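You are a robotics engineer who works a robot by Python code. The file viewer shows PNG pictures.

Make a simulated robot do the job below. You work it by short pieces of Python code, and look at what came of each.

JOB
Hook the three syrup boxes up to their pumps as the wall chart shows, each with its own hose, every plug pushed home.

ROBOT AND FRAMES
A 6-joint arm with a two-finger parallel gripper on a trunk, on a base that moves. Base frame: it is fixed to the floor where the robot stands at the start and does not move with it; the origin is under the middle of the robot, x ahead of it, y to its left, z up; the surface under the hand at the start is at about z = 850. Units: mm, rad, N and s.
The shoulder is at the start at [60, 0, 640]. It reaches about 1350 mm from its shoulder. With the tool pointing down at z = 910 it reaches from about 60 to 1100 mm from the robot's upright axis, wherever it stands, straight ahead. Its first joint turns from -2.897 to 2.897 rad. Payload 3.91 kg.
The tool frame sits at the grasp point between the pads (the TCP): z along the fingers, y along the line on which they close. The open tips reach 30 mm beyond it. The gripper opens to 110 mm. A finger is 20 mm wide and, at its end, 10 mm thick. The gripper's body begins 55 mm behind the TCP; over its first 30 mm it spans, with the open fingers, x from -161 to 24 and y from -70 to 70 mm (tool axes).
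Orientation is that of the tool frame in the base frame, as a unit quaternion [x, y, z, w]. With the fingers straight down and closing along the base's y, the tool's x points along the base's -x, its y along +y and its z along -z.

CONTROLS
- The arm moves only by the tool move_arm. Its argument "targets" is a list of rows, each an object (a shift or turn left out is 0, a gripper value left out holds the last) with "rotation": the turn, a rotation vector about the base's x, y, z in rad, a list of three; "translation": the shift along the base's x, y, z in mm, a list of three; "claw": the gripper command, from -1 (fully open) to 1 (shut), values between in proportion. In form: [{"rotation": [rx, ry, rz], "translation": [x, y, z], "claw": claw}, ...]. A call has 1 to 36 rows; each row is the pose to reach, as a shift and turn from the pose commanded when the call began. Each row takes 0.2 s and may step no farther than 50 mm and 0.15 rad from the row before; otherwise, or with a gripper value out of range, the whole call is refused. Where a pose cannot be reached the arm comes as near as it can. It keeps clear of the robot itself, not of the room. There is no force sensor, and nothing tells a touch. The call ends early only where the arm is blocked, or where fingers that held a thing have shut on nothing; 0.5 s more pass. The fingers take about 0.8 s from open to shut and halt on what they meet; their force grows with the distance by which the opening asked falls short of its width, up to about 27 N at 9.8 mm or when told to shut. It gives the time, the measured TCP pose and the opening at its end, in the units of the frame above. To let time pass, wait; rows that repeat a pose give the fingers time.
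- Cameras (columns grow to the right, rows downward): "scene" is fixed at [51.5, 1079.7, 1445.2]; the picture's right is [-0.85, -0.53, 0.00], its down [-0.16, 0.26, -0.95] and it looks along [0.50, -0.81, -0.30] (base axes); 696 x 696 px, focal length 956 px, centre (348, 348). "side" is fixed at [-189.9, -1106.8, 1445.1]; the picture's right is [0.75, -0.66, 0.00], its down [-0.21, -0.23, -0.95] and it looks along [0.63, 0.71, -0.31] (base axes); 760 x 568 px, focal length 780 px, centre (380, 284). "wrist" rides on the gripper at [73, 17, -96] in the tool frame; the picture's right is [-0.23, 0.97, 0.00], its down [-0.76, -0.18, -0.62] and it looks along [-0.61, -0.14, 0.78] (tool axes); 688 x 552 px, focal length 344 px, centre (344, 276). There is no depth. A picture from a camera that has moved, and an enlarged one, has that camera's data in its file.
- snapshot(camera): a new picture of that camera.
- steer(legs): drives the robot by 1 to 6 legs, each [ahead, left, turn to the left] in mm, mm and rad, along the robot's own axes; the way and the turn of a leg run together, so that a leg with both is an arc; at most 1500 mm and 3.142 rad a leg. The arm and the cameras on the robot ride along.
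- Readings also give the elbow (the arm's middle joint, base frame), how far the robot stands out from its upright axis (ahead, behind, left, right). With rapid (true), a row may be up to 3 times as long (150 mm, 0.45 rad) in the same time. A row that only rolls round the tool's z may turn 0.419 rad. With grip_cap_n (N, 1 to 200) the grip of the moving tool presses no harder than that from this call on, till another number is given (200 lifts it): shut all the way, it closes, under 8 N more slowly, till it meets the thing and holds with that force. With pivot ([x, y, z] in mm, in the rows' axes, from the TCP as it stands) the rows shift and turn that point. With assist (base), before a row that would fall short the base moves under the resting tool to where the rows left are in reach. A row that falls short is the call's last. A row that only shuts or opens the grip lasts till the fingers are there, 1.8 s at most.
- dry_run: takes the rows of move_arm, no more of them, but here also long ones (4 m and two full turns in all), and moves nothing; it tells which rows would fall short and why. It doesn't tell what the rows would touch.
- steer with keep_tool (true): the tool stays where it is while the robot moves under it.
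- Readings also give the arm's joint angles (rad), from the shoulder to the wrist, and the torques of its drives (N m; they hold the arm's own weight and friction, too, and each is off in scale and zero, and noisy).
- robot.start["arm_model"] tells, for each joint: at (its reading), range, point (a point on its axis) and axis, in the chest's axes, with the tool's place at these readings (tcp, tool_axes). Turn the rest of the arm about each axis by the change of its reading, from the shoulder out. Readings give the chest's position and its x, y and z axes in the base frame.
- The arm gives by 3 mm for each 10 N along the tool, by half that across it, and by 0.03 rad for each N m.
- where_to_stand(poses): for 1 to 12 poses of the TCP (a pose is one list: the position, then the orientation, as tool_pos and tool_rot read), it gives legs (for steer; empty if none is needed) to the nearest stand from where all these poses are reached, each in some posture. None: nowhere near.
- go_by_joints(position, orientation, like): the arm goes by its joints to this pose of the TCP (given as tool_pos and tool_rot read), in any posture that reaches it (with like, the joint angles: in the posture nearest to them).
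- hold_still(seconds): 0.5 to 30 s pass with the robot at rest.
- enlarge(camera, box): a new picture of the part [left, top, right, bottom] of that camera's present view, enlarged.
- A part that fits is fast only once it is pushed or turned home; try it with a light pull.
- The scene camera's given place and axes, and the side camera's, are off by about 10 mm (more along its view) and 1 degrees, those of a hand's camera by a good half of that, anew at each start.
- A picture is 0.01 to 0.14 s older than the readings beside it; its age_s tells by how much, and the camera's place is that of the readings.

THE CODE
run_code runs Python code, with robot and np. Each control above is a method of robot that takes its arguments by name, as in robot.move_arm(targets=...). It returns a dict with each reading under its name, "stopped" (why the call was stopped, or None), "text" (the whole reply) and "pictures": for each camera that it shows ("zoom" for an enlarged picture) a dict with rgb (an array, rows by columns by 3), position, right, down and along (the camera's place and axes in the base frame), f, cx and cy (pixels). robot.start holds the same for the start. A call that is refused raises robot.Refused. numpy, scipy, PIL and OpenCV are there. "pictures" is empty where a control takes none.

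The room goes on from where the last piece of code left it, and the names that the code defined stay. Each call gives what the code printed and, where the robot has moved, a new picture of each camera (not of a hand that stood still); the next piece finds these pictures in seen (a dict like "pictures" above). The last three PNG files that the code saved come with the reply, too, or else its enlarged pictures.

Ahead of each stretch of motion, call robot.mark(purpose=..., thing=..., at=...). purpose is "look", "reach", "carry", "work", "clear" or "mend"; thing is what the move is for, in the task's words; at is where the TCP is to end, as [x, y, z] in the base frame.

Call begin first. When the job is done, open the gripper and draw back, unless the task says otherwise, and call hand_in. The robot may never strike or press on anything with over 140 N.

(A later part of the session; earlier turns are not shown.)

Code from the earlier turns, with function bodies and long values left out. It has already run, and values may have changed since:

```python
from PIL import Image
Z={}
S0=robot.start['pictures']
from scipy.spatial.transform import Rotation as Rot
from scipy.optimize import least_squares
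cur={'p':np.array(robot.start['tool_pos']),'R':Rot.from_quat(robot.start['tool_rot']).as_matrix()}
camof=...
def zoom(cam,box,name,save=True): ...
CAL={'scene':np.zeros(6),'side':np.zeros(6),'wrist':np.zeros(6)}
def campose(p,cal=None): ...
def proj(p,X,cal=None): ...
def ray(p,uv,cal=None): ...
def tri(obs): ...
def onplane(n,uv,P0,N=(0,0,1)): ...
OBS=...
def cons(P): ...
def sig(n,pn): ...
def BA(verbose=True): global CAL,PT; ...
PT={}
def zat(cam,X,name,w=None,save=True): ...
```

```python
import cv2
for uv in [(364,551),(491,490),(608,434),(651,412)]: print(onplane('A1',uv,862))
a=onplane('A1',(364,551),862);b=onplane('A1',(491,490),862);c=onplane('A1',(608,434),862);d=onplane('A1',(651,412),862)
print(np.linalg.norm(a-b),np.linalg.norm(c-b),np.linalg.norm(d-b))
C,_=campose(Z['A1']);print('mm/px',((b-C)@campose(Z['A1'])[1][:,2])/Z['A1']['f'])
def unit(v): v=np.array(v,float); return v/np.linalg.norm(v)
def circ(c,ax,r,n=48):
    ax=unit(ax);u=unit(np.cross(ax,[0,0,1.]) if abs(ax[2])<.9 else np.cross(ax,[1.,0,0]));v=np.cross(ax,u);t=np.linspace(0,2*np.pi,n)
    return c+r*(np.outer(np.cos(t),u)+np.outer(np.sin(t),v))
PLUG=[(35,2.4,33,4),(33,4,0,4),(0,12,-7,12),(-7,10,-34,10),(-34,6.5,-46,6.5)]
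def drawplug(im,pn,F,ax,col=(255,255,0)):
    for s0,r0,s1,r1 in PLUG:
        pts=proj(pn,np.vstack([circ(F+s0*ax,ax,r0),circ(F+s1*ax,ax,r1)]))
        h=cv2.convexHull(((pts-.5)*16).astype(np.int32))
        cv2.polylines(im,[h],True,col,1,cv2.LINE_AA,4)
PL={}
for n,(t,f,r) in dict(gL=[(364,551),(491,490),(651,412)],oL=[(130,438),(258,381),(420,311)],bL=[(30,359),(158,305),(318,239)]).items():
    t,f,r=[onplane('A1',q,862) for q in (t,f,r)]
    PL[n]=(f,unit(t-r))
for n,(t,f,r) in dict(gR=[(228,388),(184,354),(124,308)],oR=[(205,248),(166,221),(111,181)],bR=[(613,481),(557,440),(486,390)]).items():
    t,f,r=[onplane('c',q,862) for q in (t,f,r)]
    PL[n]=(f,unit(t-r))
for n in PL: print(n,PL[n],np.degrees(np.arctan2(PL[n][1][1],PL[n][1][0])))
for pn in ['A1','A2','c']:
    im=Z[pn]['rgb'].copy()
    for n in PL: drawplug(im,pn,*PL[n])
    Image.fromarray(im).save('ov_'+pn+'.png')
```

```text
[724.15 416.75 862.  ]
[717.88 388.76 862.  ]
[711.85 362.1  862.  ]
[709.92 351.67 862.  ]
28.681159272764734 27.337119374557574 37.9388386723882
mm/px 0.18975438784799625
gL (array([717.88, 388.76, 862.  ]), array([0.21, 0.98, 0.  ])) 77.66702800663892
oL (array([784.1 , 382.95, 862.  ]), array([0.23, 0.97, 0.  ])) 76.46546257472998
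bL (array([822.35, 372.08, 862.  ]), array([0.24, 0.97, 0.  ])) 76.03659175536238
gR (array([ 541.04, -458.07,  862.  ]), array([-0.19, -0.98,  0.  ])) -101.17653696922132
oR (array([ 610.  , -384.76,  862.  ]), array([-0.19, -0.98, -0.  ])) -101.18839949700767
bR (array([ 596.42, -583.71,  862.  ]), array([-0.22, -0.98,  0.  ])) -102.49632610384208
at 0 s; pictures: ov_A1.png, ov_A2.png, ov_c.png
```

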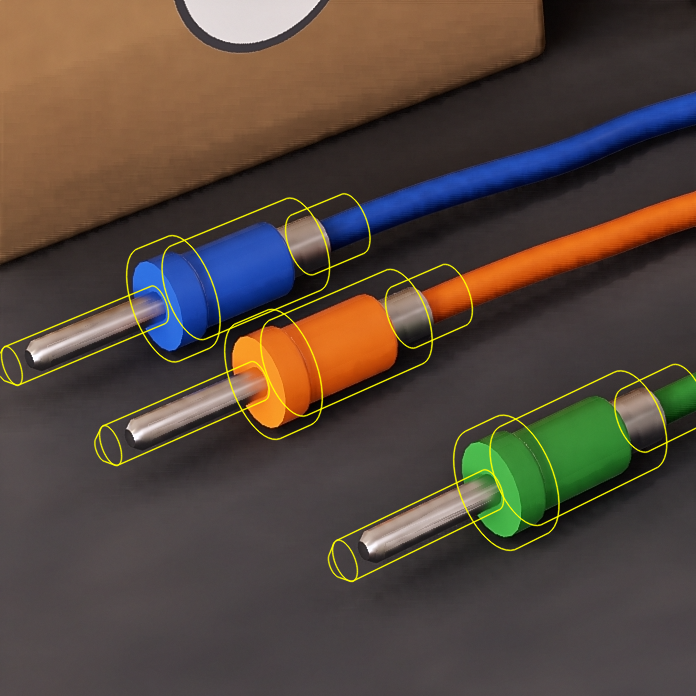

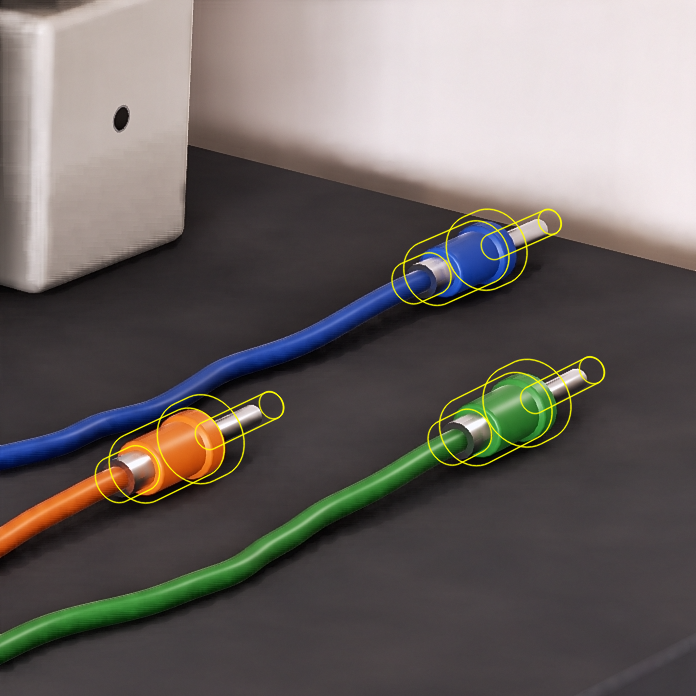

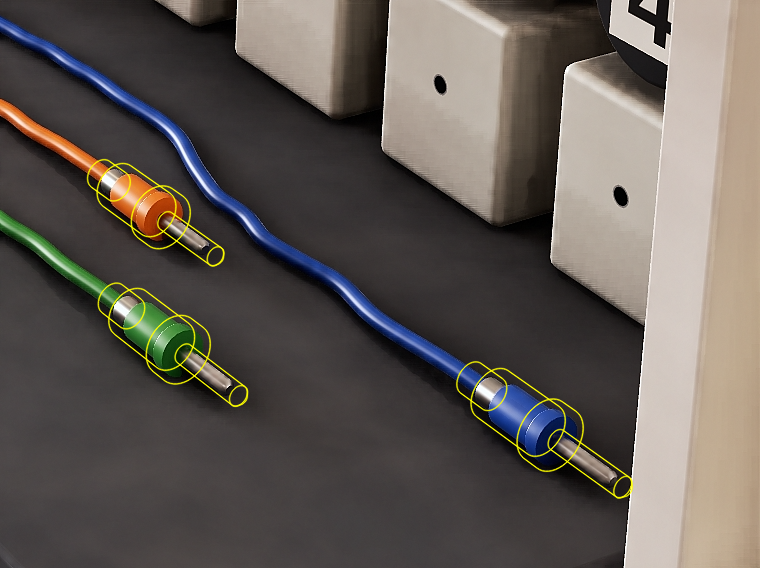

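```python
PLUG=[(28.2,1.7,26.5,3.05),(26.5,3.05,0,3.05),(0,9.4,-6,9.4),(-6,8,-28,8),(-28,5.3,-37.5,5.3)]
im=Z['A1']['rgb'].copy()
for n in PL: drawplug(im,'A1',*PL[n])
Image.fromarray(im).save('ov_A1.png')
def boxpts(c,h,R=np.eye(3),rr=0):
    s=np.array([[i,j,k] for i in(-1,1) for j in(-1,1) for k in(-1,1)])
    P=s*(np.array(h)-rr)
    if rr>0:
        rng=np.random.RandomState(0);d=rng.randn(150,3);d/=np.linalg.norm(d,axis=1)[:,None]
        P=(P[:,None]+rr*d[None]).reshape(-1,3)
    return np.array(c)+P@R.T
sil={'j':[(77,440),(90,470),(130,505),(165,531),(190,534),(260,516),(325,494),(360,440),(390,375),(335,210),(260,222),(190,237),(170,252),(130,325),(95,395)],
     'n':[(270,144),(340,170),(405,199),(422,220),(450,285),(480,360),(480,382),(445,415),(405,447),(385,450),(320,421),(255,392),(232,360),(205,305),(187,250)]}
def hull_res(pn,P,pts):
    h=cv2.convexHull(proj(pn,P).astype(np.float32))
    return [cv2.pointPolygonTest(h,(float(u),float(v)),True) for u,v in pts]
def T2W(P,p=None): 
    p=p or Z['j']; return p['tp']+np.asarray(P)@p['tR'].T
def ob(x): return boxpts([x[0],x[7],x[1]],x[2:5],Rot.from_rotvec([0,x[5],0]).as_matrix(),x[6])
def f(x): return np.array(sum([hull_res(pn,T2W(ob(x)),sil[pn]) for pn in sil],[]))
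s=least_squares(f,[-130,-100,18,40,28,-0.5,6,0.1],diff_step=1e-2);print(s.x,s.cost);OB=s.x
P=ob(OB);print(P.min(0),P.max(0))
sil2={'k':[(484,252),(536,182),(575,179),(615,180),(662,260),(640,295),(608,329),(530,333),(505,292)],
      'o':[(70,140),(120,96),(135,94),(162,122),(190,170),(160,196),(130,218),(105,195),(79,168)]}
Rc=Z['wrist0']['tR'].T@campose(Z['wrist0'])[1]; Cc=Z['wrist0']['tR'].T@(campose(Z['wrist0'])[0]-Z['wrist0']['tp']);print(Cc,Rc)
def cb(x): return boxpts(x[:3],x[3:6],Rc,2)
def f(x): return np.array(sum([hull_res(pn,T2W(cb(x)),sil2[pn]) for pn in sil2],[]))
s=least_squares(f,[80,20,-108,13,13,13],diff_step=1e-2);print(s.x,s.cost);CB=s.x
P=cb(CB);print(P.min(0),P.max(0))
for pn in ['e','m']:
    im=Z[pn]['rgb'].copy()
    for P in (ob(OB),cb(CB),boxpts([0,0,-63],[23,57,8]),boxpts([0,0,-85],[23,57,14],rr=5)):
        h=cv2.convexHull((proj(pn,T2W(P))*16).astype(np.int32));cv2.polylines(im,[h],True,(255,255,0),1,cv2.LINE_AA,4)
    Image.fromarray(im).save('ov_'+pn+'.png')
```

```text
[-127.57  -91.01   -0.34   31.79   32.51   -0.49   10.05    2.97] 324.0836225178307
[-157.08  -28.22 -125.61] [-97.79  34.74 -56.37]
[ 77.39  17.58 -92.76] [[-0.23 -0.76 -0.61]
 [ 0.97 -0.18 -0.15]
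 [ 0.   -0.62  0.78]]
[  79.05   18.18 -111.16   11.14   12.32   12.1 ] 70.72398818480683
[  61.04    4.01 -127.49] [ 97.09  32.36 -94.82]
at 0 s; pictures: ov_A1.png, ov_e.png, ov_m.png
```

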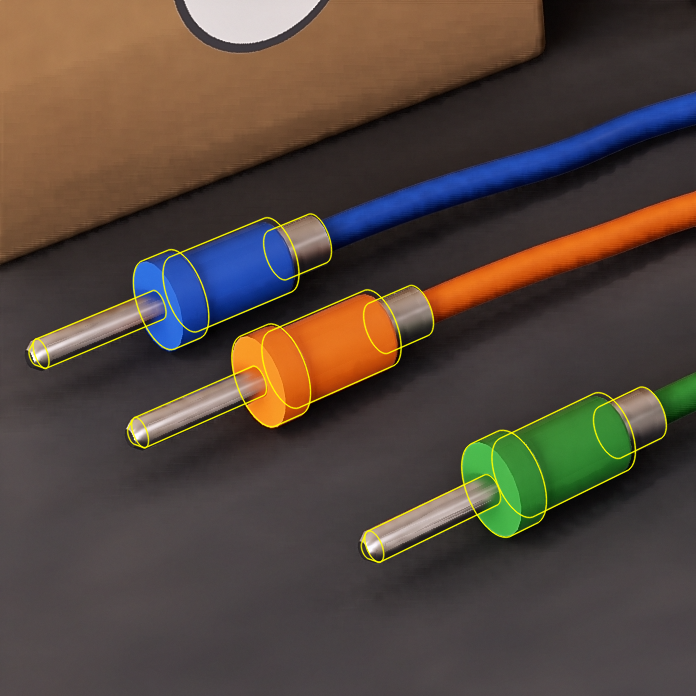

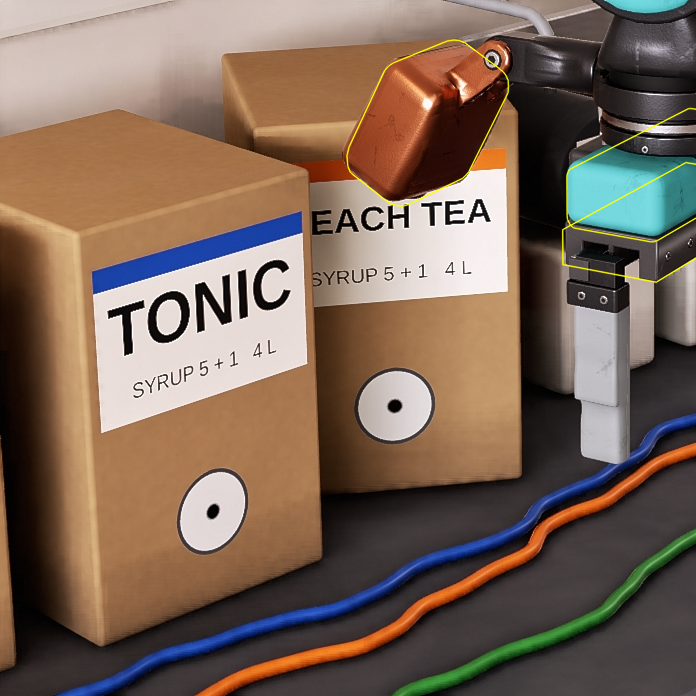

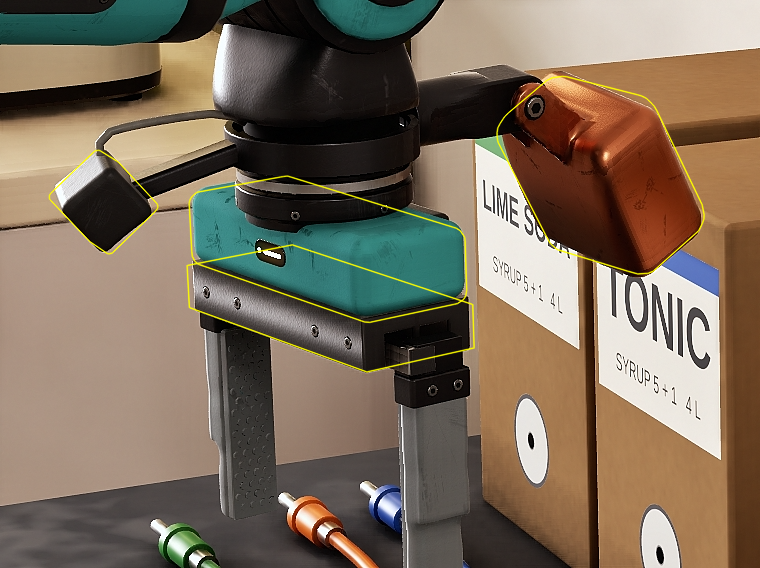

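```python
from scipy.spatial import ConvexHull
def sres(pn,P,rr,pts):
    W=T2W(P,Z[pn]);uv=proj(pn,W);C,R=campose(Z[pn]);rad=rr*Z[pn]['f']/((W-C)@R[:,2])
    t=np.linspace(0,2*np.pi,1440);D=np.stack([np.cos(t),np.sin(t)])
    sup=(uv@D+rad[:,None]).max(0)
    return list((np.array(pts)@D-sup).max(1))
def obc(x): return boxpts([x[0],0,x[1]],x[2:5],Rot.from_rotvec([0,x[5],0]).as_matrix())
def f(x): return np.array(sum([sres(pn,obc(x),x[6],sil[pn]) for pn in sil],[]))
s=least_squares(f,[-130,-92,10,28,22,-0.5,6],bounds=([-200,-200,3,3,3,-2,2],[0,0,60,60,60,2,12]));print(s.x,s.cost);OB=s.x
print(obc(OB)[[0,1,4,5]])
def cbc(x): return boxpts(x[:3],x[3:6],Rc@Rot.from_rotvec(x[6:9]).as_matrix())
def f(x): return np.array(sum([sres(pn,cbc(x),2,sil2[pn]) for pn in sil2],[])+list(x[6:9]/0.02))
s=least_squares(f,[80,19,-108,10,10,10,0,0,0]);print(s.x,s.cost);CB=s.x
print(cbc(CB))
for pn in ['j','m','k']:
    im=Z[pn]['rgb'].copy()
    for P,rr in ((obc(OB),OB[6]),(cbc(CB),2)):
        d=np.random.RandomState(0).randn(400,3);d/=np.linalg.norm(d,axis=1)[:,None]
        P=(P[:,None]+rr*d).reshape(-1,3)
        h=cv2.convexHull((proj(pn,T2W(P))*16).astype(np.int32));cv2.polylines(im,[h],True,(255,255,0),1,cv2.LINE_AA,4)
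    Image.fromarray(im).save('ov_'+pn+'.png')
```

```text
[-127.59  -90.62   13.83   24.88   25.27   -0.49    5.54] 681.6598869912914
[[-127.81  -24.88 -119.43]
 [-151.73  -24.88  -74.91]
 [-103.45  -24.88 -106.34]
 [-127.36  -24.88  -61.82]]
[  78.86   18.46 -111.22    8.94   10.09    9.75    0.     -0.03    0.13] 41.69078033477249
[[  95.07   14.82 -112.14]
 [  83.45   11.4   -96.87]
 [  80.44    8.74 -124.64]
 [  68.82    5.32 -109.36]
 [  88.91   31.59 -113.08]
 [  77.29   28.17  -97.81]
 [  74.28   25.51 -125.58]
 [  62.65   22.09 -110.3 ]]
at 0 s; pictures: ov_j.png, ov_m.png, ov_k.png
```

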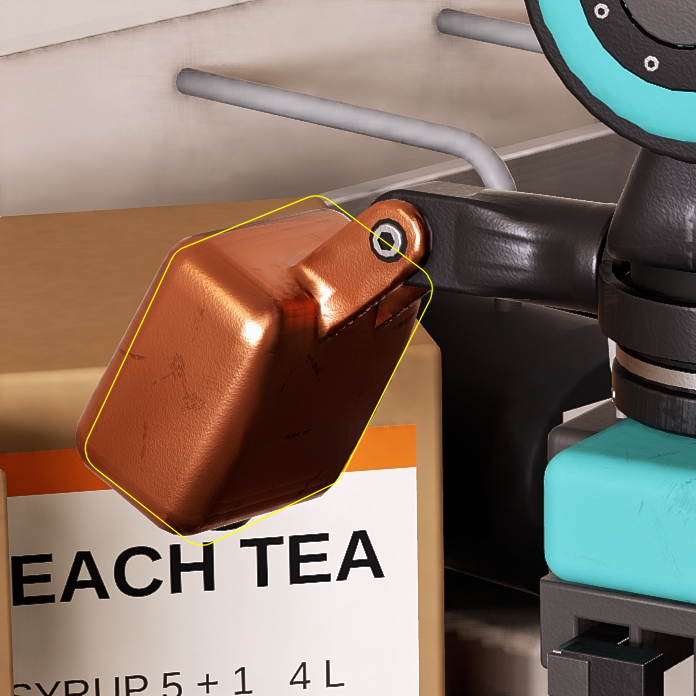

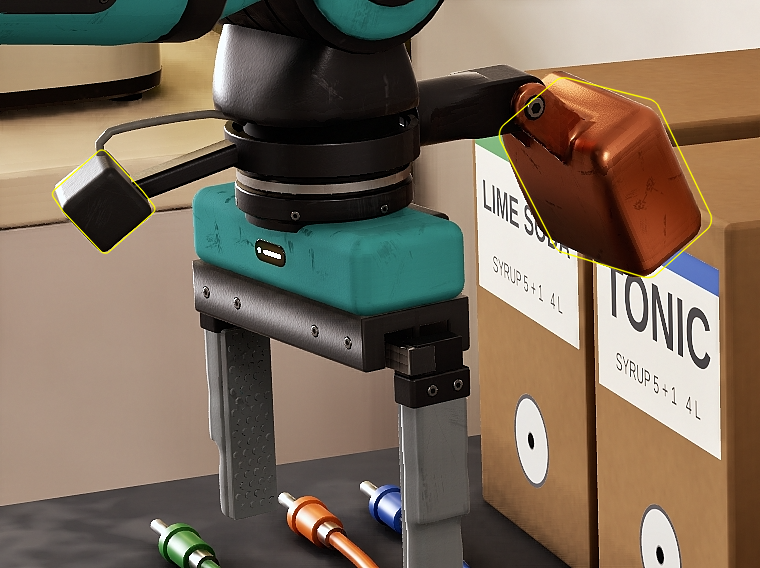

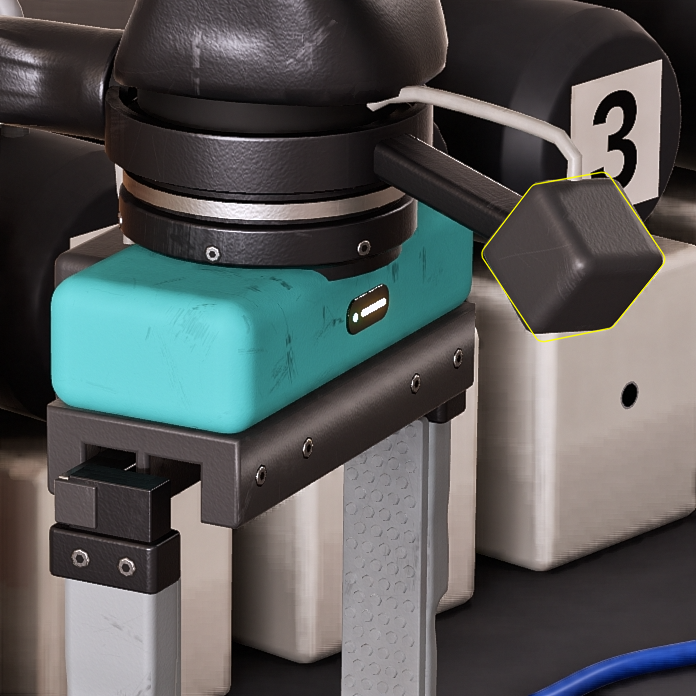

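```python
def obc(x): return boxpts([x[0],x[7],x[1]],x[2:5],Rot.from_euler('yz',[x[5],x[8]]).as_matrix())
def f(x): return np.array(sum([sres(pn,obc(x),x[6],sil[pn]) for pn in sil],[])+[x[8]/.02])
s=least_squares(f,[-130,-92,10,28,22,-0.5,6,5,0],bounds=([-200,-200,3,3,3,-2,2,-50,-1],[0,0,60,60,60,2,12,50,1]));print(s.x,s.cost,s.fun);OB=s.x
print(obc(OB))
im=Z['j']['rgb'].copy()
d=np.random.RandomState(0).randn(400,3);d/=np.linalg.norm(d,axis=1)[:,None]
P=(obc(OB)[:,None]+OB[6]*d).reshape(-1,3)
h=cv2.convexHull((proj('j',T2W(P))*16).astype(np.int32));cv2.polylines(im,[h],True,(255,255,0),1,cv2.LINE_AA,4)
Image.fromarray(im).save('ov_j.png')
tw=unit(PT['p2']-PT['p4']);tw[2]=0;nw=np.array([tw[1],-tw[0],0]);print(np.degrees(np.arctan2(nw[1],nw[0])))
O=PT['p4'].copy();O[2]=0
def loc(X): X=np.asarray(X)-O; return np.stack([X@nw,X@tw,X[...,2]],-1)
print('p1',onplane('i',(115.5,247.5),PT['p3'],nw),2*PT['p2']-PT['p3'])
print('label3 TR',loc(tri([('k',(662,59)),('i',(390,221))])),'TL',loc(tri([('k',(571,85)),('i',(335,195))])))
print('pipe3 base',loc(tri([('f',(389,155)),('i',(427,162))])))
print('pipe1 end',loc(tri([('j',(182,81)),('q',(407,522))])))
print('pump3 corner',loc(tri([('b',(113,140)),('i',(391,340))])))
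for n in PT:
    if not n.startswith('T_'): print(n,loc(PT[n]))
for pn,uv in [('scene0',(696,398)),('scene0',(543,360)),('scene0',(170,696)),('scene0',(0,585)),('side0',(189,297)),('side0',(450,568)),('side0',(573,527)),('wrist0',(0,77)),('wrist0',(688,84))]:
    print(pn,uv,loc(onplane(pn,uv,853)))
zoom('scene',[456,250,696,490],'B1')
zoom('side',[440,328,760,568],'B2')
```

```text
[-127.41  -91.12   11.49   24.28   23.44   -0.47    7.81    2.88    0.06] 214.51753017197328 [ 3.68 -2.28 -0.61 -2.16 -8.68  0.49  5.76 -0.68 -0.04 -3.45 -4.87  4.45 -2.65 -1.71  3.65  7.13 -1.04 -3.89  2.27 -0.15 -3.64  1.44  3.96  4.68  3.2  -3.82
 -1.75  4.45  4.17 -4.16  3.17]
[[-125.6   -21.33 -117.22]
 [-146.64  -22.67  -75.35]
 [-128.68   27.13 -117.22]
 [-149.71   25.8   -75.35]
 [-105.12  -20.03 -106.89]
 [-126.15  -21.37  -65.02]
 [-108.19   28.43 -106.89]
 [-129.23   27.09  -65.02]]
-13.570714814225305
p1 [ 776.3  -217.77  900.83] [ 775.72 -218.05  901.01]
label3 TR [   8.36   86.46 1001.64] TL [   7.99  130.52 1001.59]
pipe3 base [  50.09  108.61 1019.25]
pipe1 end [ 183.23  326.81 1063.79]
pump3 corner [  2.08  72.53 941.29]
lime [-43.91 850.95 901.24]
tonic [-60.74 675.87 901.15]
p3 [  0.25 108.82 901.06]
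p4 [  0.     0.   901.06]
p2 [  0.   217.37 901.04]
cTL [ 181.74  700.27 1389.62]
cTR [ 181.17  197.82 1389.76]
cBR [ 181.07  197.68 1084.55]
cBL [ 181.65  700.01 1084.49]
tFRB [-60.68 607.4  853.32]
tFLB [-58.61 742.8  853.27]
tFRT [ -60.35  607.73 1058.81]
tBLT [  96.36  741.25 1058.64]
tBRT [  95.43  603.89 1058.46]
pFRB [-62.09 466.19 853.16]
pFRT [ -61.51  465.49 1058.76]
pBLT [ 144.25  494.59 1058.39]
pFLT [  12.95  580.29 1058.66]
pBRT [  70.17  380.57 1058.03]
lBLT [ 116.85  912.77 1058.33]
lBRT [ 111.32  777.1  1058.27]
lFLB [-40.5  919.56 853.33]
lFRB [-43.96 782.69 853.23]
lLbl [-41.91 912.42 960.5 ]
lLbr [-45.81 789.14 960.61]
tLbl [-59.68 737.38 960.8 ]
tLbr [-61.6  613.82 960.13]
tLtr [ -61.59  613.69 1039.67]
gLtip [-199.52  930.48  862.06]
oLtip [-133.58  940.46  861.87]
bLtip [-93.53 938.43 862.1 ]
gRtip [-171.01   10.64  862.03]
oRtip [-120.74   99.55  861.87]
bRtip [ -88.45 -100.04  861.83]
scene0 (696, 398) [-270.78 -115.24  853.  ]
scene0 (543, 360) [  50.71 -114.91  853.  ]
scene0 (170, 696) [-309.19  997.72  853.  ]
scene0 (0, 585) [   4.65 1024.58  853.  ]
side0 (189, 297) [-285.82 1018.24  853.  ]
side0 (450, 568) [-287.71 -118.76  853.  ]
side0 (573, 527) [-107.06 -124.81  853.  ]
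wrist0 (0, 77) [-289.26  342.71  853.  ]
wrist0 (688, 84) [-288.57  763.56  853.  ]
at 0 s; pictures: ov_j.png, B1.png, B2.png
```

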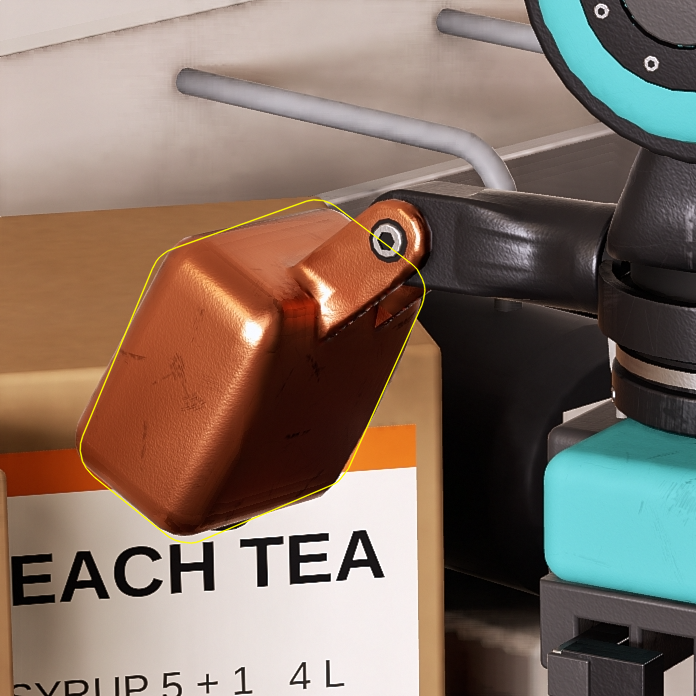

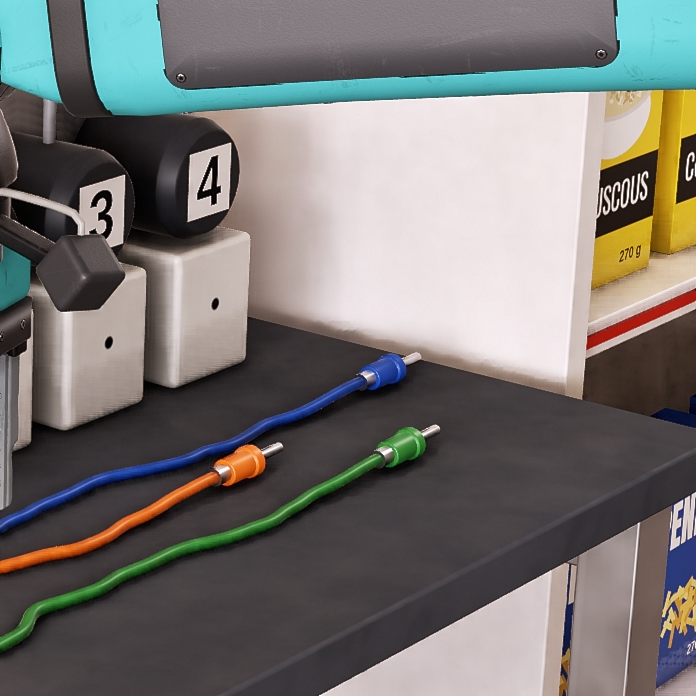

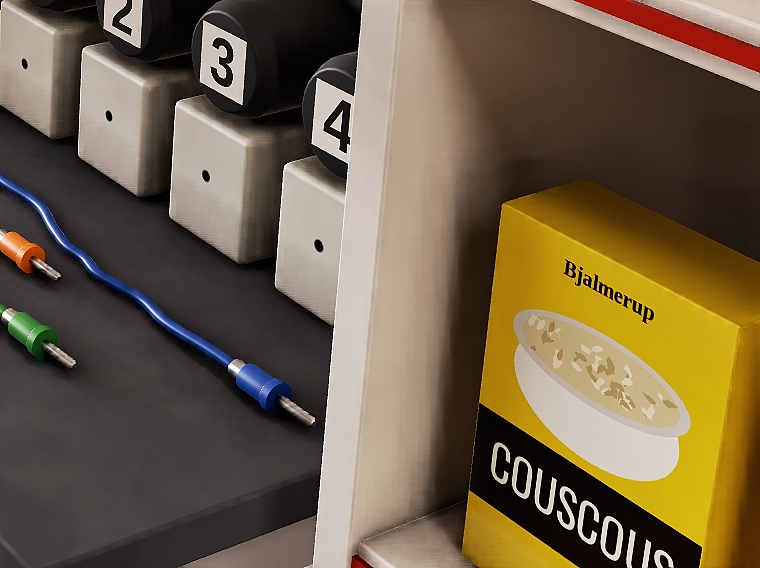

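```python
from scipy.interpolate import PchipInterpolator, CubicSpline
AM=robot.start['arm_model'];CH=np.array(robot.start['chest position']);CA=np.array(robot.start['chest axes']).T
def fk(q,all=False):
    R=np.eye(3);t=np.zeros(3);J=[]
    for i in range(7):
        p=np.array(AM['point'][i]);a=np.array(AM['axis'][i])
        J.append((CH+CA@(R@p+t),CA@R@a))
        if i==2: continue
        Ri=Rot.from_rotvec(unit(a)*(q[i]-AM['at'][i])).as_matrix()
        t=R@(p-Ri@p)+t;R=R@Ri
    P=CH+CA@(R@np.array(AM['tcp'])+t);Rt=CA@R@np.array(AM['tool_axes']).T
    return (P,Rt,J) if all else (P,Rt)
def ik(P,R,q):
    q=np.array(q,float);idx=[0,1,3,4,5,6]
    for _ in range(60):
        p,r,J=fk(q,True);e=np.r_[(P-p)/300,Rot.from_matrix(R@r.T).as_rotvec()]
        if np.linalg.norm(e)<1e-5:break
        M=np.array([np.r_[np.cross(J[i][1],p-J[i][0])/300,J[i][1]] for i in idx]).T
        dq=np.linalg.solve(M.T@M+1e-5*np.eye(6),M.T@e);q[idx]+=dq*min(1,.3/np.abs(dq).max())
    return q
K=np.array([0,0,1.]);TZ=852.7
def W(n,t,z): return O+n*nw+t*tw+z*K
def hd(psi): return np.array([np.cos(np.radians(psi)),np.sin(np.radians(psi)),0])
def Rtool(psi,th,roll=0):
    return Rot.from_euler('ZXY',[psi,roll,180-th],degrees=True).as_matrix()
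def angs(R):
    e=Rot.from_matrix(R@np.diag([-1.,1,-1])).as_euler('ZXY',degrees=True);return np.array([e[0],-e[2],e[1]])
def Ft(th,s0=18.5,h=7.5):
    R=Rtool(0,th);return np.array([10,0,30.])+R.T@np.array([s0,0,h])
def gp(F,psi,th,roll=0,ft=None):
    R=Rtool(psi,th,roll);ft=Ft(th) if ft is None else ft
    return np.r_[F-R@ft,psi,th,roll]
def surf(c,h,R=np.eye(3),n=5):
    g=np.linspace(-1,1,n);P=np.array([[i,j,k] for i in g for j in g for k in g if max(abs(i),abs(j),abs(k))==1]);return np.array(c)+(P*h)@R.T
def parts(w):
    D=dict(orange=surf([-128.5,2,-91],[20,33,31.5],Rot.from_rotvec([0,-.47,0]).as_matrix(),7),cam=surf([79.5,18.5,-110],[12,12.5,12.5],Rc),body=surf([0,0,-78],[24,56,23],n=7),
      neck=np.vstack([circ(np.array([0,0,z]),K,37,16) for z in(-105,-125,-145,-165)]),arm=surf([-70,0,-125],[35,15,12]))
    D['fing']=np.vstack([surf([0,s*(w/2+5),12],[10,5,18]) for s in(-1,1)]+[surf([0,s*(w/2+7.5),-30],[12,7.5,35]) for s in(-1,1)])
    return D
def obst():
    B={}
    for n,(p,psi) in PORT.items():
        R=Rot.from_euler('z',psi,degrees=True).as_matrix();a=hd(psi)
        if n[0]!='p' or n=='peach': B[n]=(np.r_[(p+80*a)[:2],956.5],np.array([80,70,104.]),R)
        else:
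            B[n]=(np.r_[(p+60*a)[:2],936],np.array([60,40,84.]),R);B[n+'pipe']=(np.r_[(p+115*a)[:2],1040],np.array([70,6,30.]),R)
    Rw=np.array([nw,tw,K]).T
    B['table']=(W(-55,452,TZ-20),np.array([235,570,20.]),Rw);B['shelf']=(W(0,-525,1000),np.array([200,400,1000.]),Rw);B['wall']=(W(280,400,1000),np.array([100,1500,1000.]),Rw)
    return B
def sdf(P,b):
    d=np.abs((P-b[0])@b[2])-b[1];return np.linalg.norm(np.maximum(d,0),axis=1)+np.minimum(d.max(1),0)
def clearance(P,R,w,q):
    D={k:P+v@R.T for k,v in parts(w).items()};J=fk(q,True)[2];c,a=J[5]
    D['wrist']=np.vstack([circ(c+s*a,a,46,20) for s in(-50,-25,0,25,50)])
    D['fore']=np.vstack([circ(c-s*J[4][1],J[4][1],55,12) for s in range(50,500,40)])
    return {(k,n):sdf(v,b).min() for k,v in D.items() for n,b in obst().items()}
psiw=np.degrees(np.arctan2(nw[1],nw[0]))
pe=unit(PT['pFLT']-PT['pFRT']);pn_=np.array([pe[1],-pe[0],0])
PORT=dict(lime=(PT['lime'],-15.3),tonic=(PT['tonic'],-14.5),peach=(onplane('e',(394.5,406),PT['pFRT']-0.8*pn_,pn_),-46.5),p1=(np.array([776,-217.9,901]),psiw),p2=(PT['p2'],psiw),p3=(PT['p3'],psiw),p4=(PT['p4'],psiw))
print(PORT['peach'],onplane('e',(394.5,406),901.2))
cmd={'p':cur['p'].copy(),'R':cur['R'].copy(),'w':110.};cur['q']=np.array(robot.start['joint angles'])
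def path(wps,ws=None,v=42,om=0.12,nmin=2,ease=True):
    X=np.array([np.r_[cmd['p'],angs(cmd['R'])]]+[np.array(w,float) for w in wps])
    def dist(a,b): return max(np.linalg.norm(a[:3]-b[:3])/v,Rot.from_matrix(Rtool(*a[3:])@Rtool(*b[3:]).T).magnitude()/om,1e-4)
    u=np.r_[0,np.cumsum([dist(X[i],X[i+1])**.75 for i in range(len(X)-1)])]
    Rw=np.array([nw,tw,K]).T;X2=X.copy();X2[:,:3]=X[:,:3]@Rw
    sp0=PchipInterpolator(u,X2)
    def sp(x): Y=sp0(x);Y[...,:3]=Y[...,:3]@Rw.T;return Y
    uu=np.linspace(0,u[-1],200);Y=sp(uu);s=np.r_[0,np.cumsum([dist(Y[i],Y[i+1]) for i in range(199)])]
    n=max(nmin,1)
    while True:
        k=np.arange(n);wt=np.minimum(1,np.minimum((k+1)/2.2,(n-k)/3.0)) if ease else np.ones(n)
        if wt.sum()>=s[-1]:break
        n+=1
    ui=np.interp(np.cumsum(wt)/wt.sum()*s[-1],s,uu);Y=sp(ui)
    ww=np.interp(ui,u,[cmd['w']]+list(ws)) if ws is not None else [cmd['w']]*n
    return [(y[:3],Rtool(*y[3:]),w) for y,w in zip(Y,ww)]
def rows(pp): return [dict(translation=(P-cmd['p']).tolist(),rotation=Rot.from_matrix(R@cmd['R'].T).as_rotvec().tolist(),claw=float(np.clip(1-w/55,-1,1))) for P,R,w in pp]
def check(pp,thr=30,dry=True):
    q=cur['q'].copy();M={};dq=0
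    for i,(P,R,w) in enumerate(pp):
        q2=ik(P,R,q);dq=np.maximum(dq,np.abs(q2-q));q=q2
        for k,d in clearance(P,R,max(w,14),q).items():
            if d<M.get(k,(1e9,))[0]:M[k]=(d,i)
    print(len(pp),'rows; q end',q,'max dq',dq);print([(k,round(d,1),i) for k,(d,i) in sorted(M.items(),key=lambda x:x[1]) if d<thr])
    if dry: print(robot.dry_run(targets=rows(pp))['text'])
LOG=[]
def upd(r):
    cur.update(p=np.array(r['tool_pos']),R=Rot.from_quat(r['tool_rot']).as_matrix(),q=np.array(r['joint angles']),w=r['width'],tau=np.array(r['joint torques']));LOG.append(r)
    if 'wrist' in r['pictures']:
        Z['wnow']=dict(r['pictures']['wrist']);Z['wnow'].update(cam='wrist',tp=cur['p'].copy(),tR=cur['R'].copy())
    print('t',r['clock'],'stopped',r['stopped'],'pos',cur['p'],'err',cur['p']-cmd['p'],'ang',angs(cur['R']),'cmd',angs(cmd['R']),'w',r['width'],'tau',cur['tau'])
def go(pp,**kw):
    r=robot.move_arm(targets=rows(pp),**kw);cmd.update(p=pp[-1][0].copy(),R=pp[-1][1].copy(),w=pp[-1][2]);upd(r)
    if r['stopped']: print(r['text'])
    return r
def mark(purpose,thing,pp): robot.mark(purpose=purpose,thing=thing,at=[round(float(x),1) for x in pp[-1][0]])
def psiof(a): return np.degrees(np.arctan2(a[1],a[0]))
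print(angs(cmd['R']),fk(cur['q'])[0])
def test(g,w=30):
    q=cur['q'].copy()
    for P,R,_ in path([g]): q=ik(P,R,q)
    print(' q',q,[(k,round(d,1)) for k,d in sorted(clearance(P,R,w,q).items(),key=lambda x:x[1]) if d<30])
for n in PL:
    print(n);test(gp(PL[n][0],psiof(PL[n][1]),50 if n[1]=='R' else 55))
print('bL yaw');test(gp(PL['bL'][0],psiof(PL['bL'][1])-12,55))
for n in PORT:
    print(n);test(gp(PORT[n][0],PORT[n][1],50 if len(n)==2 else 55))
```

```text
(array([798.06, -20.32, 900.86]), -46.5) [797.59 -19.63 901.2 ]
[-0. -0.  0.] [ 588.78   62.6  1000.66]
gL
 q [-0.3   0.16  0.    1.91  1.16  0.89 -1.76] [(('fing', 'table'), np.float64(1.8)), (('cam', 'table'), np.float64(10.1))]
oL
 q [-0.26  0.25  0.    1.79  1.14  0.92 -1.73] [(('fing', 'table'), np.float64(1.8)), (('cam', 'table'), np.float64(10.1)), (('wrist', 'tonic'), np.float64(20.3))]
bL
 q [-0.24  0.3   0.    1.72  1.12  0.94 -1.71] [(('wrist', 'tonic'), np.float64(-17.0)), (('body', 'lime'), np.float64(-7.6)), (('neck', 'tonic'), np.float64(-1.4)), (('fing', 'table'), np.float64(1.8)), (('cam', 'table'), np.float64(10.1)), (('neck', 'lime'), np.float64(12.1)), (('orange', 'lime'), np.float64(18.6)), (('fing', 'lime'), np.float64(19.0)), (('wrist', 'lime'), np.float64(25.3))]
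gR
 q [ 0.48  0.06  0.    2.   -1.01  1.06  1.8 ] [(('fing', 'table'), np.float64(1.8)), (('cam', 'table'), np.float64(23.7))]
oR
 q [ 0.32  0.11  0.    1.94 -0.97  1.18  1.88] [(('fing', 'table'), np.float64(1.8)), (('cam', 'table'), np.float64(23.7))]
bR
 q [ 0.6   0.24  0.    1.77 -1.    1.01  1.7 ] [(('fing', 'table'), np.float64(1.8)), (('cam', 'table'), np.float64(23.7))]
bL yaw
 q [-0.27  0.24  0.    1.8   1.16  0.73 -1.62] [(('fing', 'table'), np.float64(1.8)), (('body', 'lime'), np.float64(8.9)), (('cam', 'table'), np.float64(10.1)), (('orange', 'lime'), np.float64(21.6)), (('body', 'tonic'), np.float64(23.3)), (('wrist', 'tonic'), np.float64(24.1)), (('fing', 'lime'), np.float64(26.7))]
lime
 q [-0.54  0.22  0.    1.75 -1.09  0.73  1.5 ] [(('fing', 'lime'), np.float64(7.0)), (('orange', 'lime'), np.float64(8.9))]
tonic
 q [-0.33  0.02  0.    2.   -1.12  0.53  1.42] [(('fing', 'tonic'), np.float64(7.0)), (('orange', 'tonic'), np.float64(8.9))]
peach
 q [-0.21  0.08  0.    1.93 -1.12  0.89  1.67] [(('body', 'tonic'), np.float64(-4.4)), (('fing', 'peach'), np.float64(7.0)), (('orange', 'peach'), np.float64(8.9)), (('orange', 'tonic'), np.float64(14.6)), (('fing', 'tonic'), np.float64(19.2))]
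p1
 q [ 0.32 -0.01  0.    2.    0.22  0.29 -0.26] [(('fing', 'p1'), np.float64(5.6))]
p2
 q [ 0.51  0.02  0.    1.97  0.62  0.36 -0.76] [(('fing', 'p2'), np.float64(5.6))]
p3
 q [ 0.68  0.08  0.    1.9   0.8   0.47 -1.04] [(('fing', 'p3'), np.float64(5.6))]
p4
 q [ 0.83  0.17  0.    1.79  0.88  0.59 -1.19] [(('fing', 'p4'), np.float64(5.6))]
at 0 s; pictures: none, as the robot has not moved
```

```python
for ro in (20,30,35): test(gp(PORT['peach'][0],PORT['peach'][1],55,ro))
F,a=PL['bR'];ps=psiof(a)
pp=path([np.r_[W(-225,300,1000),-55,25,0],gp(F+60*K-15*a-8*nw,ps+2,48),gp(F+25*K,ps,50)],[70,40,38])
check(pp)
```

```text
q [-0.17  0.02  0.    2.01 -1.23  0.65  2.03] [(('orange', 'peach'), np.float64(7.0)), (('fing', 'peach'), np.float64(7.0)), (('body', 'tonic'), np.float64(15.0))]
 q [-0.15  0.    0.    2.05 -1.36  0.54  2.28] [(('orange', 'peach'), np.float64(7.0)), (('fing', 'peach'), np.float64(7.0)), (('body', 'tonic'), np.float64(24.5)), (('fing', 'table'), np.float64(29.2))]
 q [-0.14 -0.01  0.    2.08 -1.45  0.5   2.43] [(('orange', 'peach'), np.float64(7.0)), (('fing', 'peach'), np.float64(7.0)), (('fing', 'table'), np.float64(27.7)), (('body', 'tonic'), np.float64(28.8))]
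20 rows; q end [ 0.6   0.23  0.    1.74 -0.97  1.03  1.66] max dq [0.05 0.07 0.   0.04 0.08 0.04 0.1 ]
[(('fing', 'table'), np.float64(26.8), 19)]
every row is in reach
at 0 s; pictures: scene, wrist, side
```

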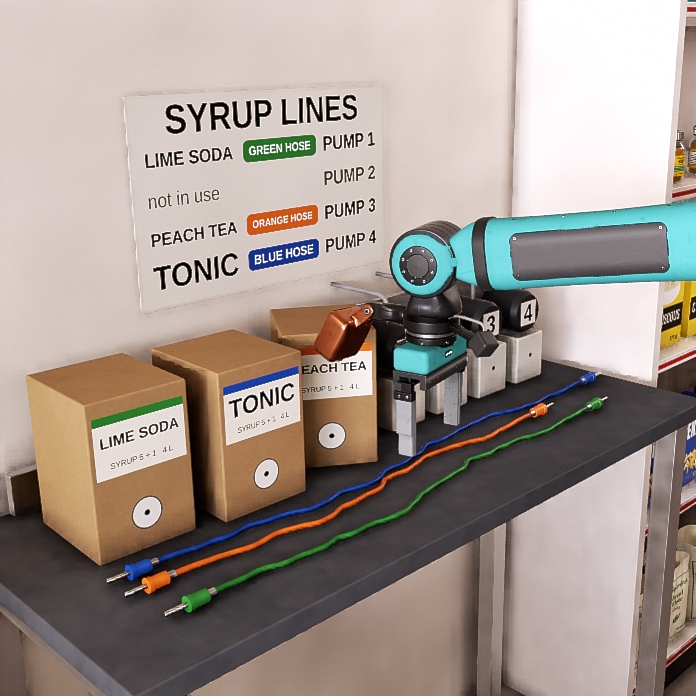

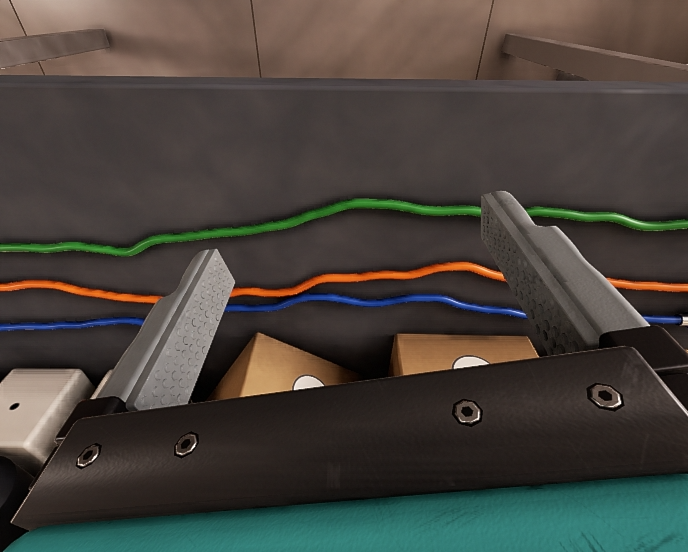

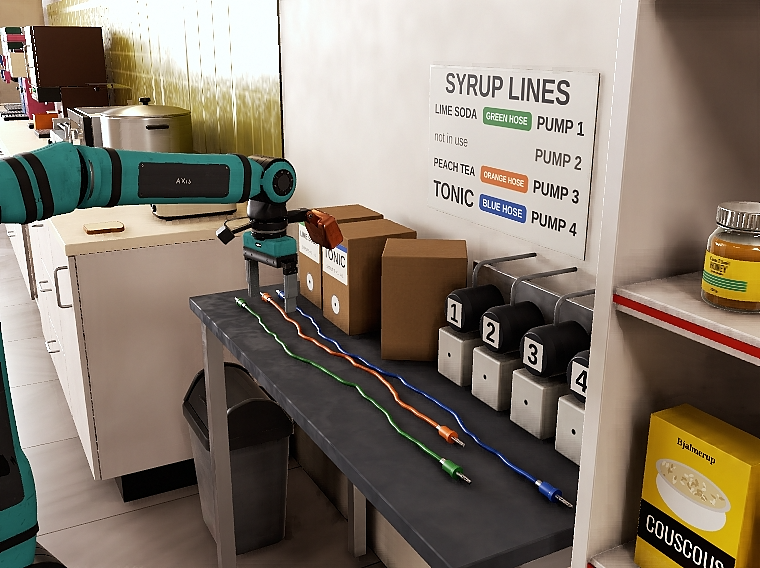

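```python
mark('reach','blue hose plug (pump end)',pp)
r=go(pp)
zat('scene',cur['p']+10*K,'C1');zat('side',cur['p']+10*K,'C2');zoom('wrist',[230,130,460,314],'C3')
```

```text
t 5.4 stopped None pos [ 603.3 -551.2  905.2] err [-0.71 -1.71 -1.24] ang [-102.67   49.9    -0.1 ] cmd [-102.5   50.     0. ] w 37.2 tau [ -0.35 -37.29   1.38 -21.18  -1.07   0.29  -0.03]
at 5 s; pictures: scene, wrist, side, C1.png, C2.png, C3.png
```

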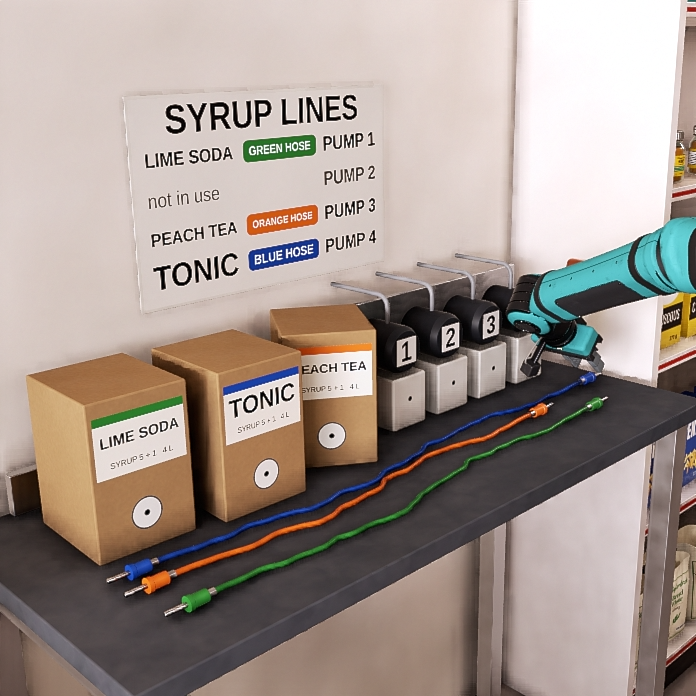

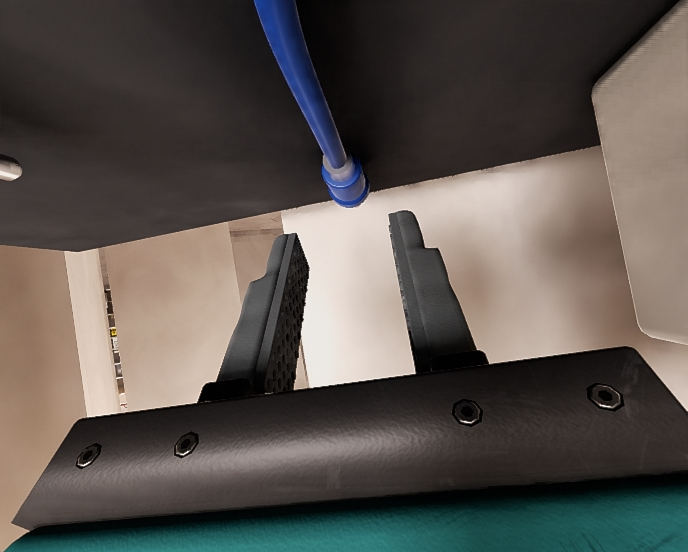

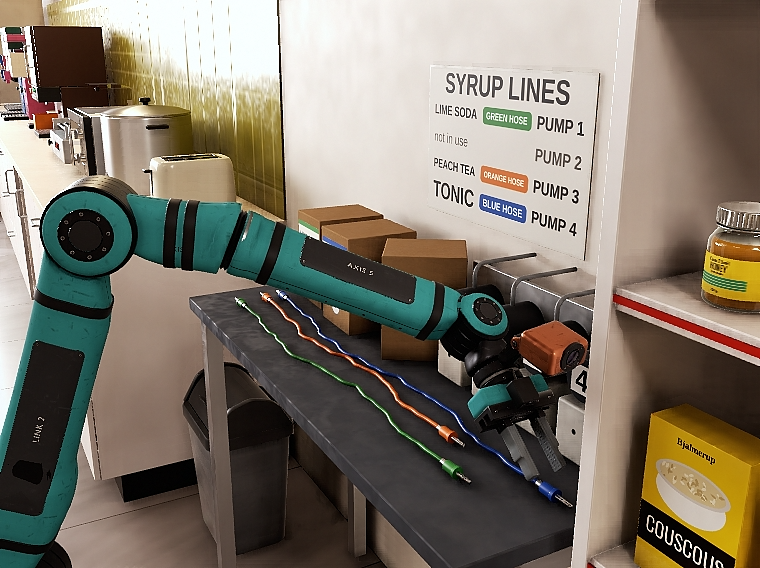

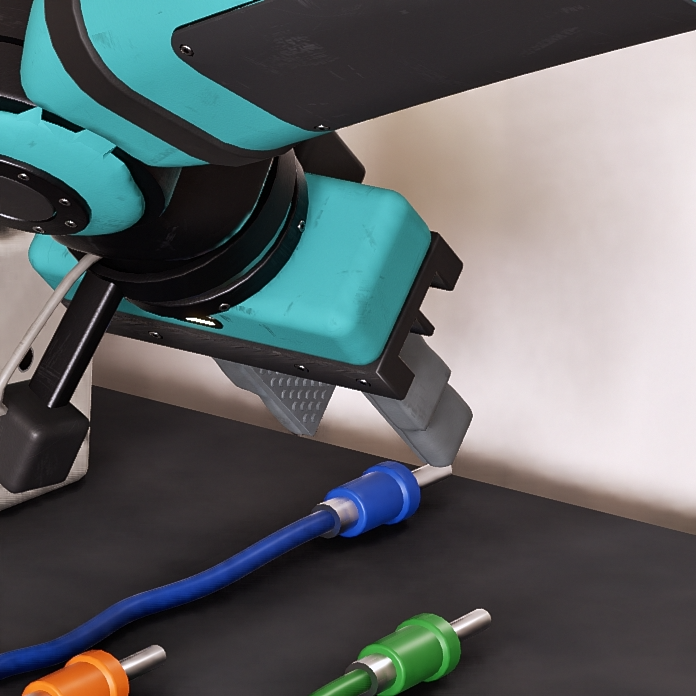

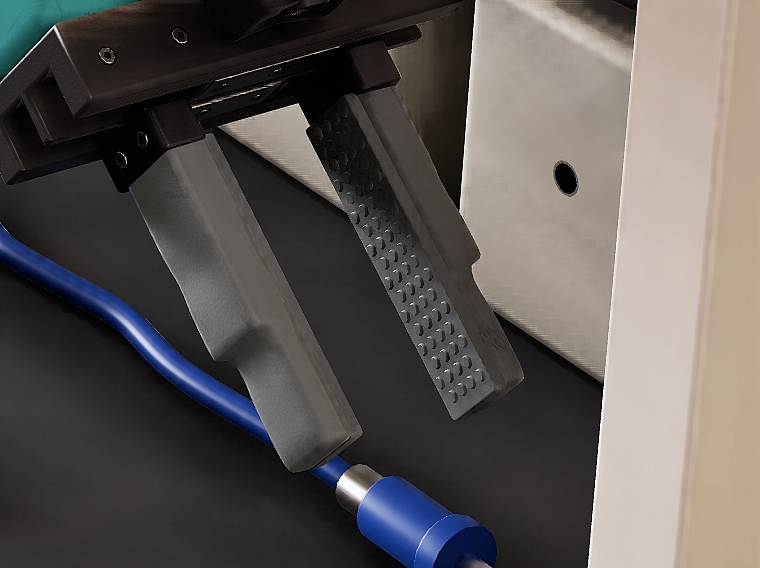

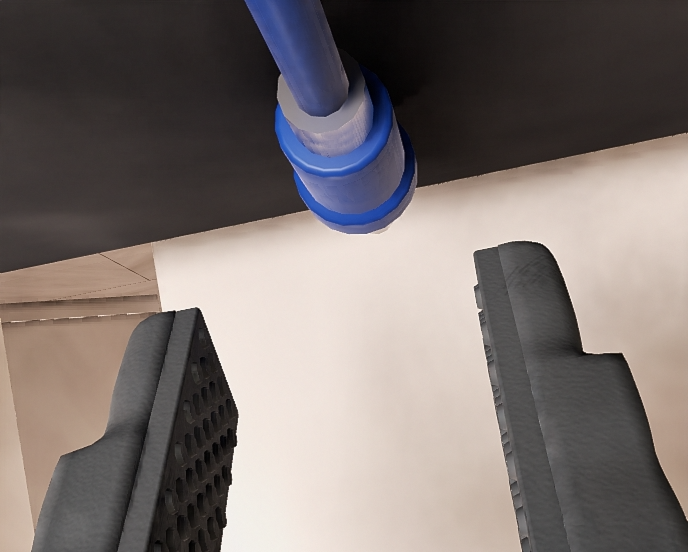

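```python
def line(im,pn,P,col,closed=True):
    cv2.polylines(im,[((proj(pn,P)-.5)*16).astype(np.int32)],closed,col,1,cv2.LINE_AA,4)
def overlay(pn,plugs=(),ports=(),w=None,fing=True):
    p=Z[pn];im=p['rgb'].copy();w=w or cur['w']
    for F,a in plugs: drawplug(im,pn,F,a)
    if fing:
        for s in(-1,1): line(im,pn,T2W([[10,s*w/2,-40],[10,s*w/2,30],[-10,s*w/2,30],[-10,s*w/2,-40]],p),(255,0,255),False)
        for k in ['T_s1','T_s2','T_s3','T_s4']:
            for sx in(1,-1): line(im,pn,T2W(circ(PT[k]*[sx,1,1],[1,0,0],2),p),(255,0,0))
    for n in ports: line(im,pn,circ(PORT[n][0],hd(PORT[n][1]),4.5),(0,255,255))
    Image.fromarray(im).save('ov_'+pn+'.png')
for pn in ['C1','C2','C3']: overlay(pn,[PL['bR']],['p4'])
zoom('scene',[370,330,486,446],'C4',False)
zoom('wrist',[0,120,115,212],'C5',False)
```

```text
at 5 s; pictures: ov_C1.png, ov_C2.png, ov_C3.png
```

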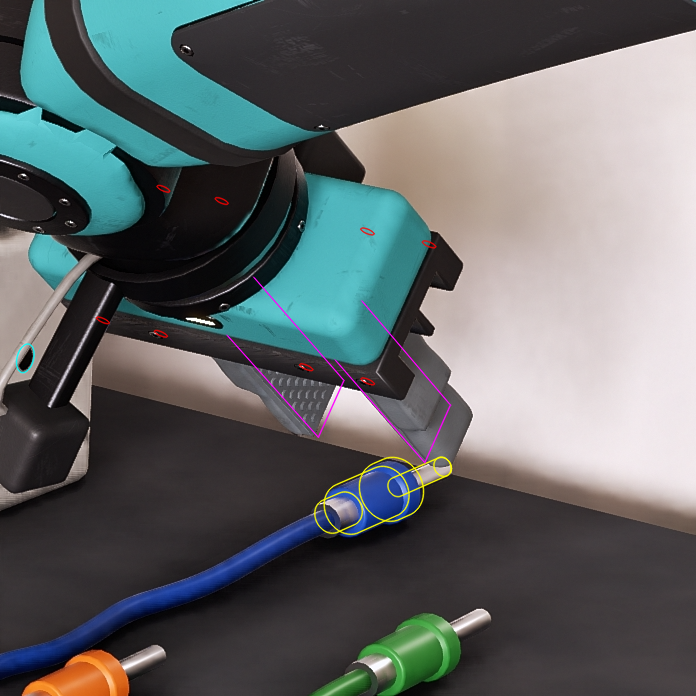

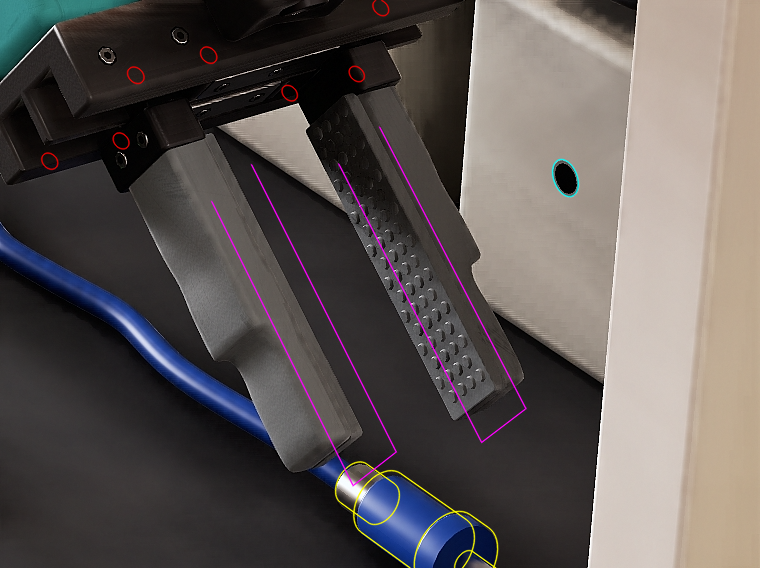

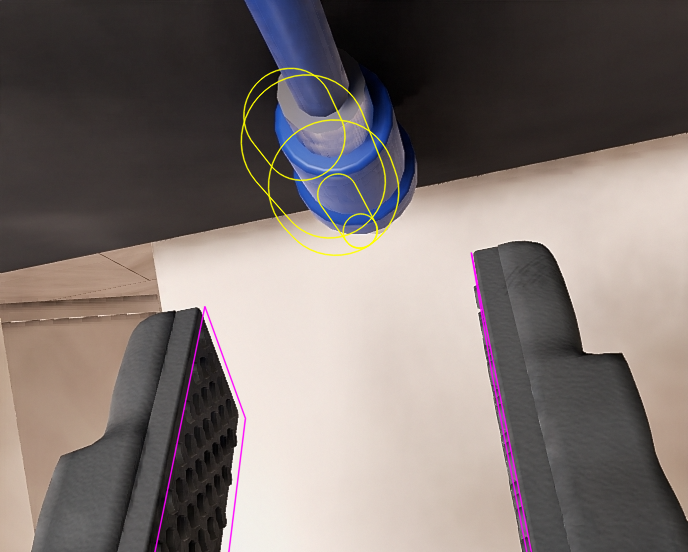

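```python
from scipy.sparse import lil_matrix
for k,p in Z.items(): p['pose']=0 if np.allclose(p['tp'],robot.start['tool_pos']) else 1
_zoom=zoom
def zoom(cam,box,name,save=True):
    p=_zoom(cam,box,name,save);p['pose']=len(LOG);return p
def blob(pn,X,rad=22):
    p=Z[pn];uv=proj(pn,X) if len(X)==3 else np.array(X,float);g=p['rgb'].astype(float).mean(2)
    for _ in range(3):
        yy,xx=np.mgrid[:g.shape[0],:g.shape[1]];m=(xx+.5-uv[0])**2+(yy+.5-uv[1])**2<rad**2
        th=(np.percentile(g[m],80)+g[m].min())/2;d=m&(g<th);uv=np.array([xx[d].mean()+.5,yy[d].mean()+.5])
    return tuple(uv.round(1))
zat('side',T2W([-22,0,-63],Z['C2']),'C6')
Image.fromarray(Z['C5']['rgb']).save('C5.png');Image.fromarray(Z['C4']['rgb']).save('C4.png')
print(blob('C4',PORT['p1'][0]),blob('C4',PORT['p2'][0]),blob('C2',PORT['p4'][0],30))
```

```text
(np.float64(240.8), np.float64(411.4)) (np.float64(502.1), np.float64(316.1)) (np.float64(565.9), np.float64(178.7))
at 5 s; pictures: C6.png, C5.png, C4.png
```

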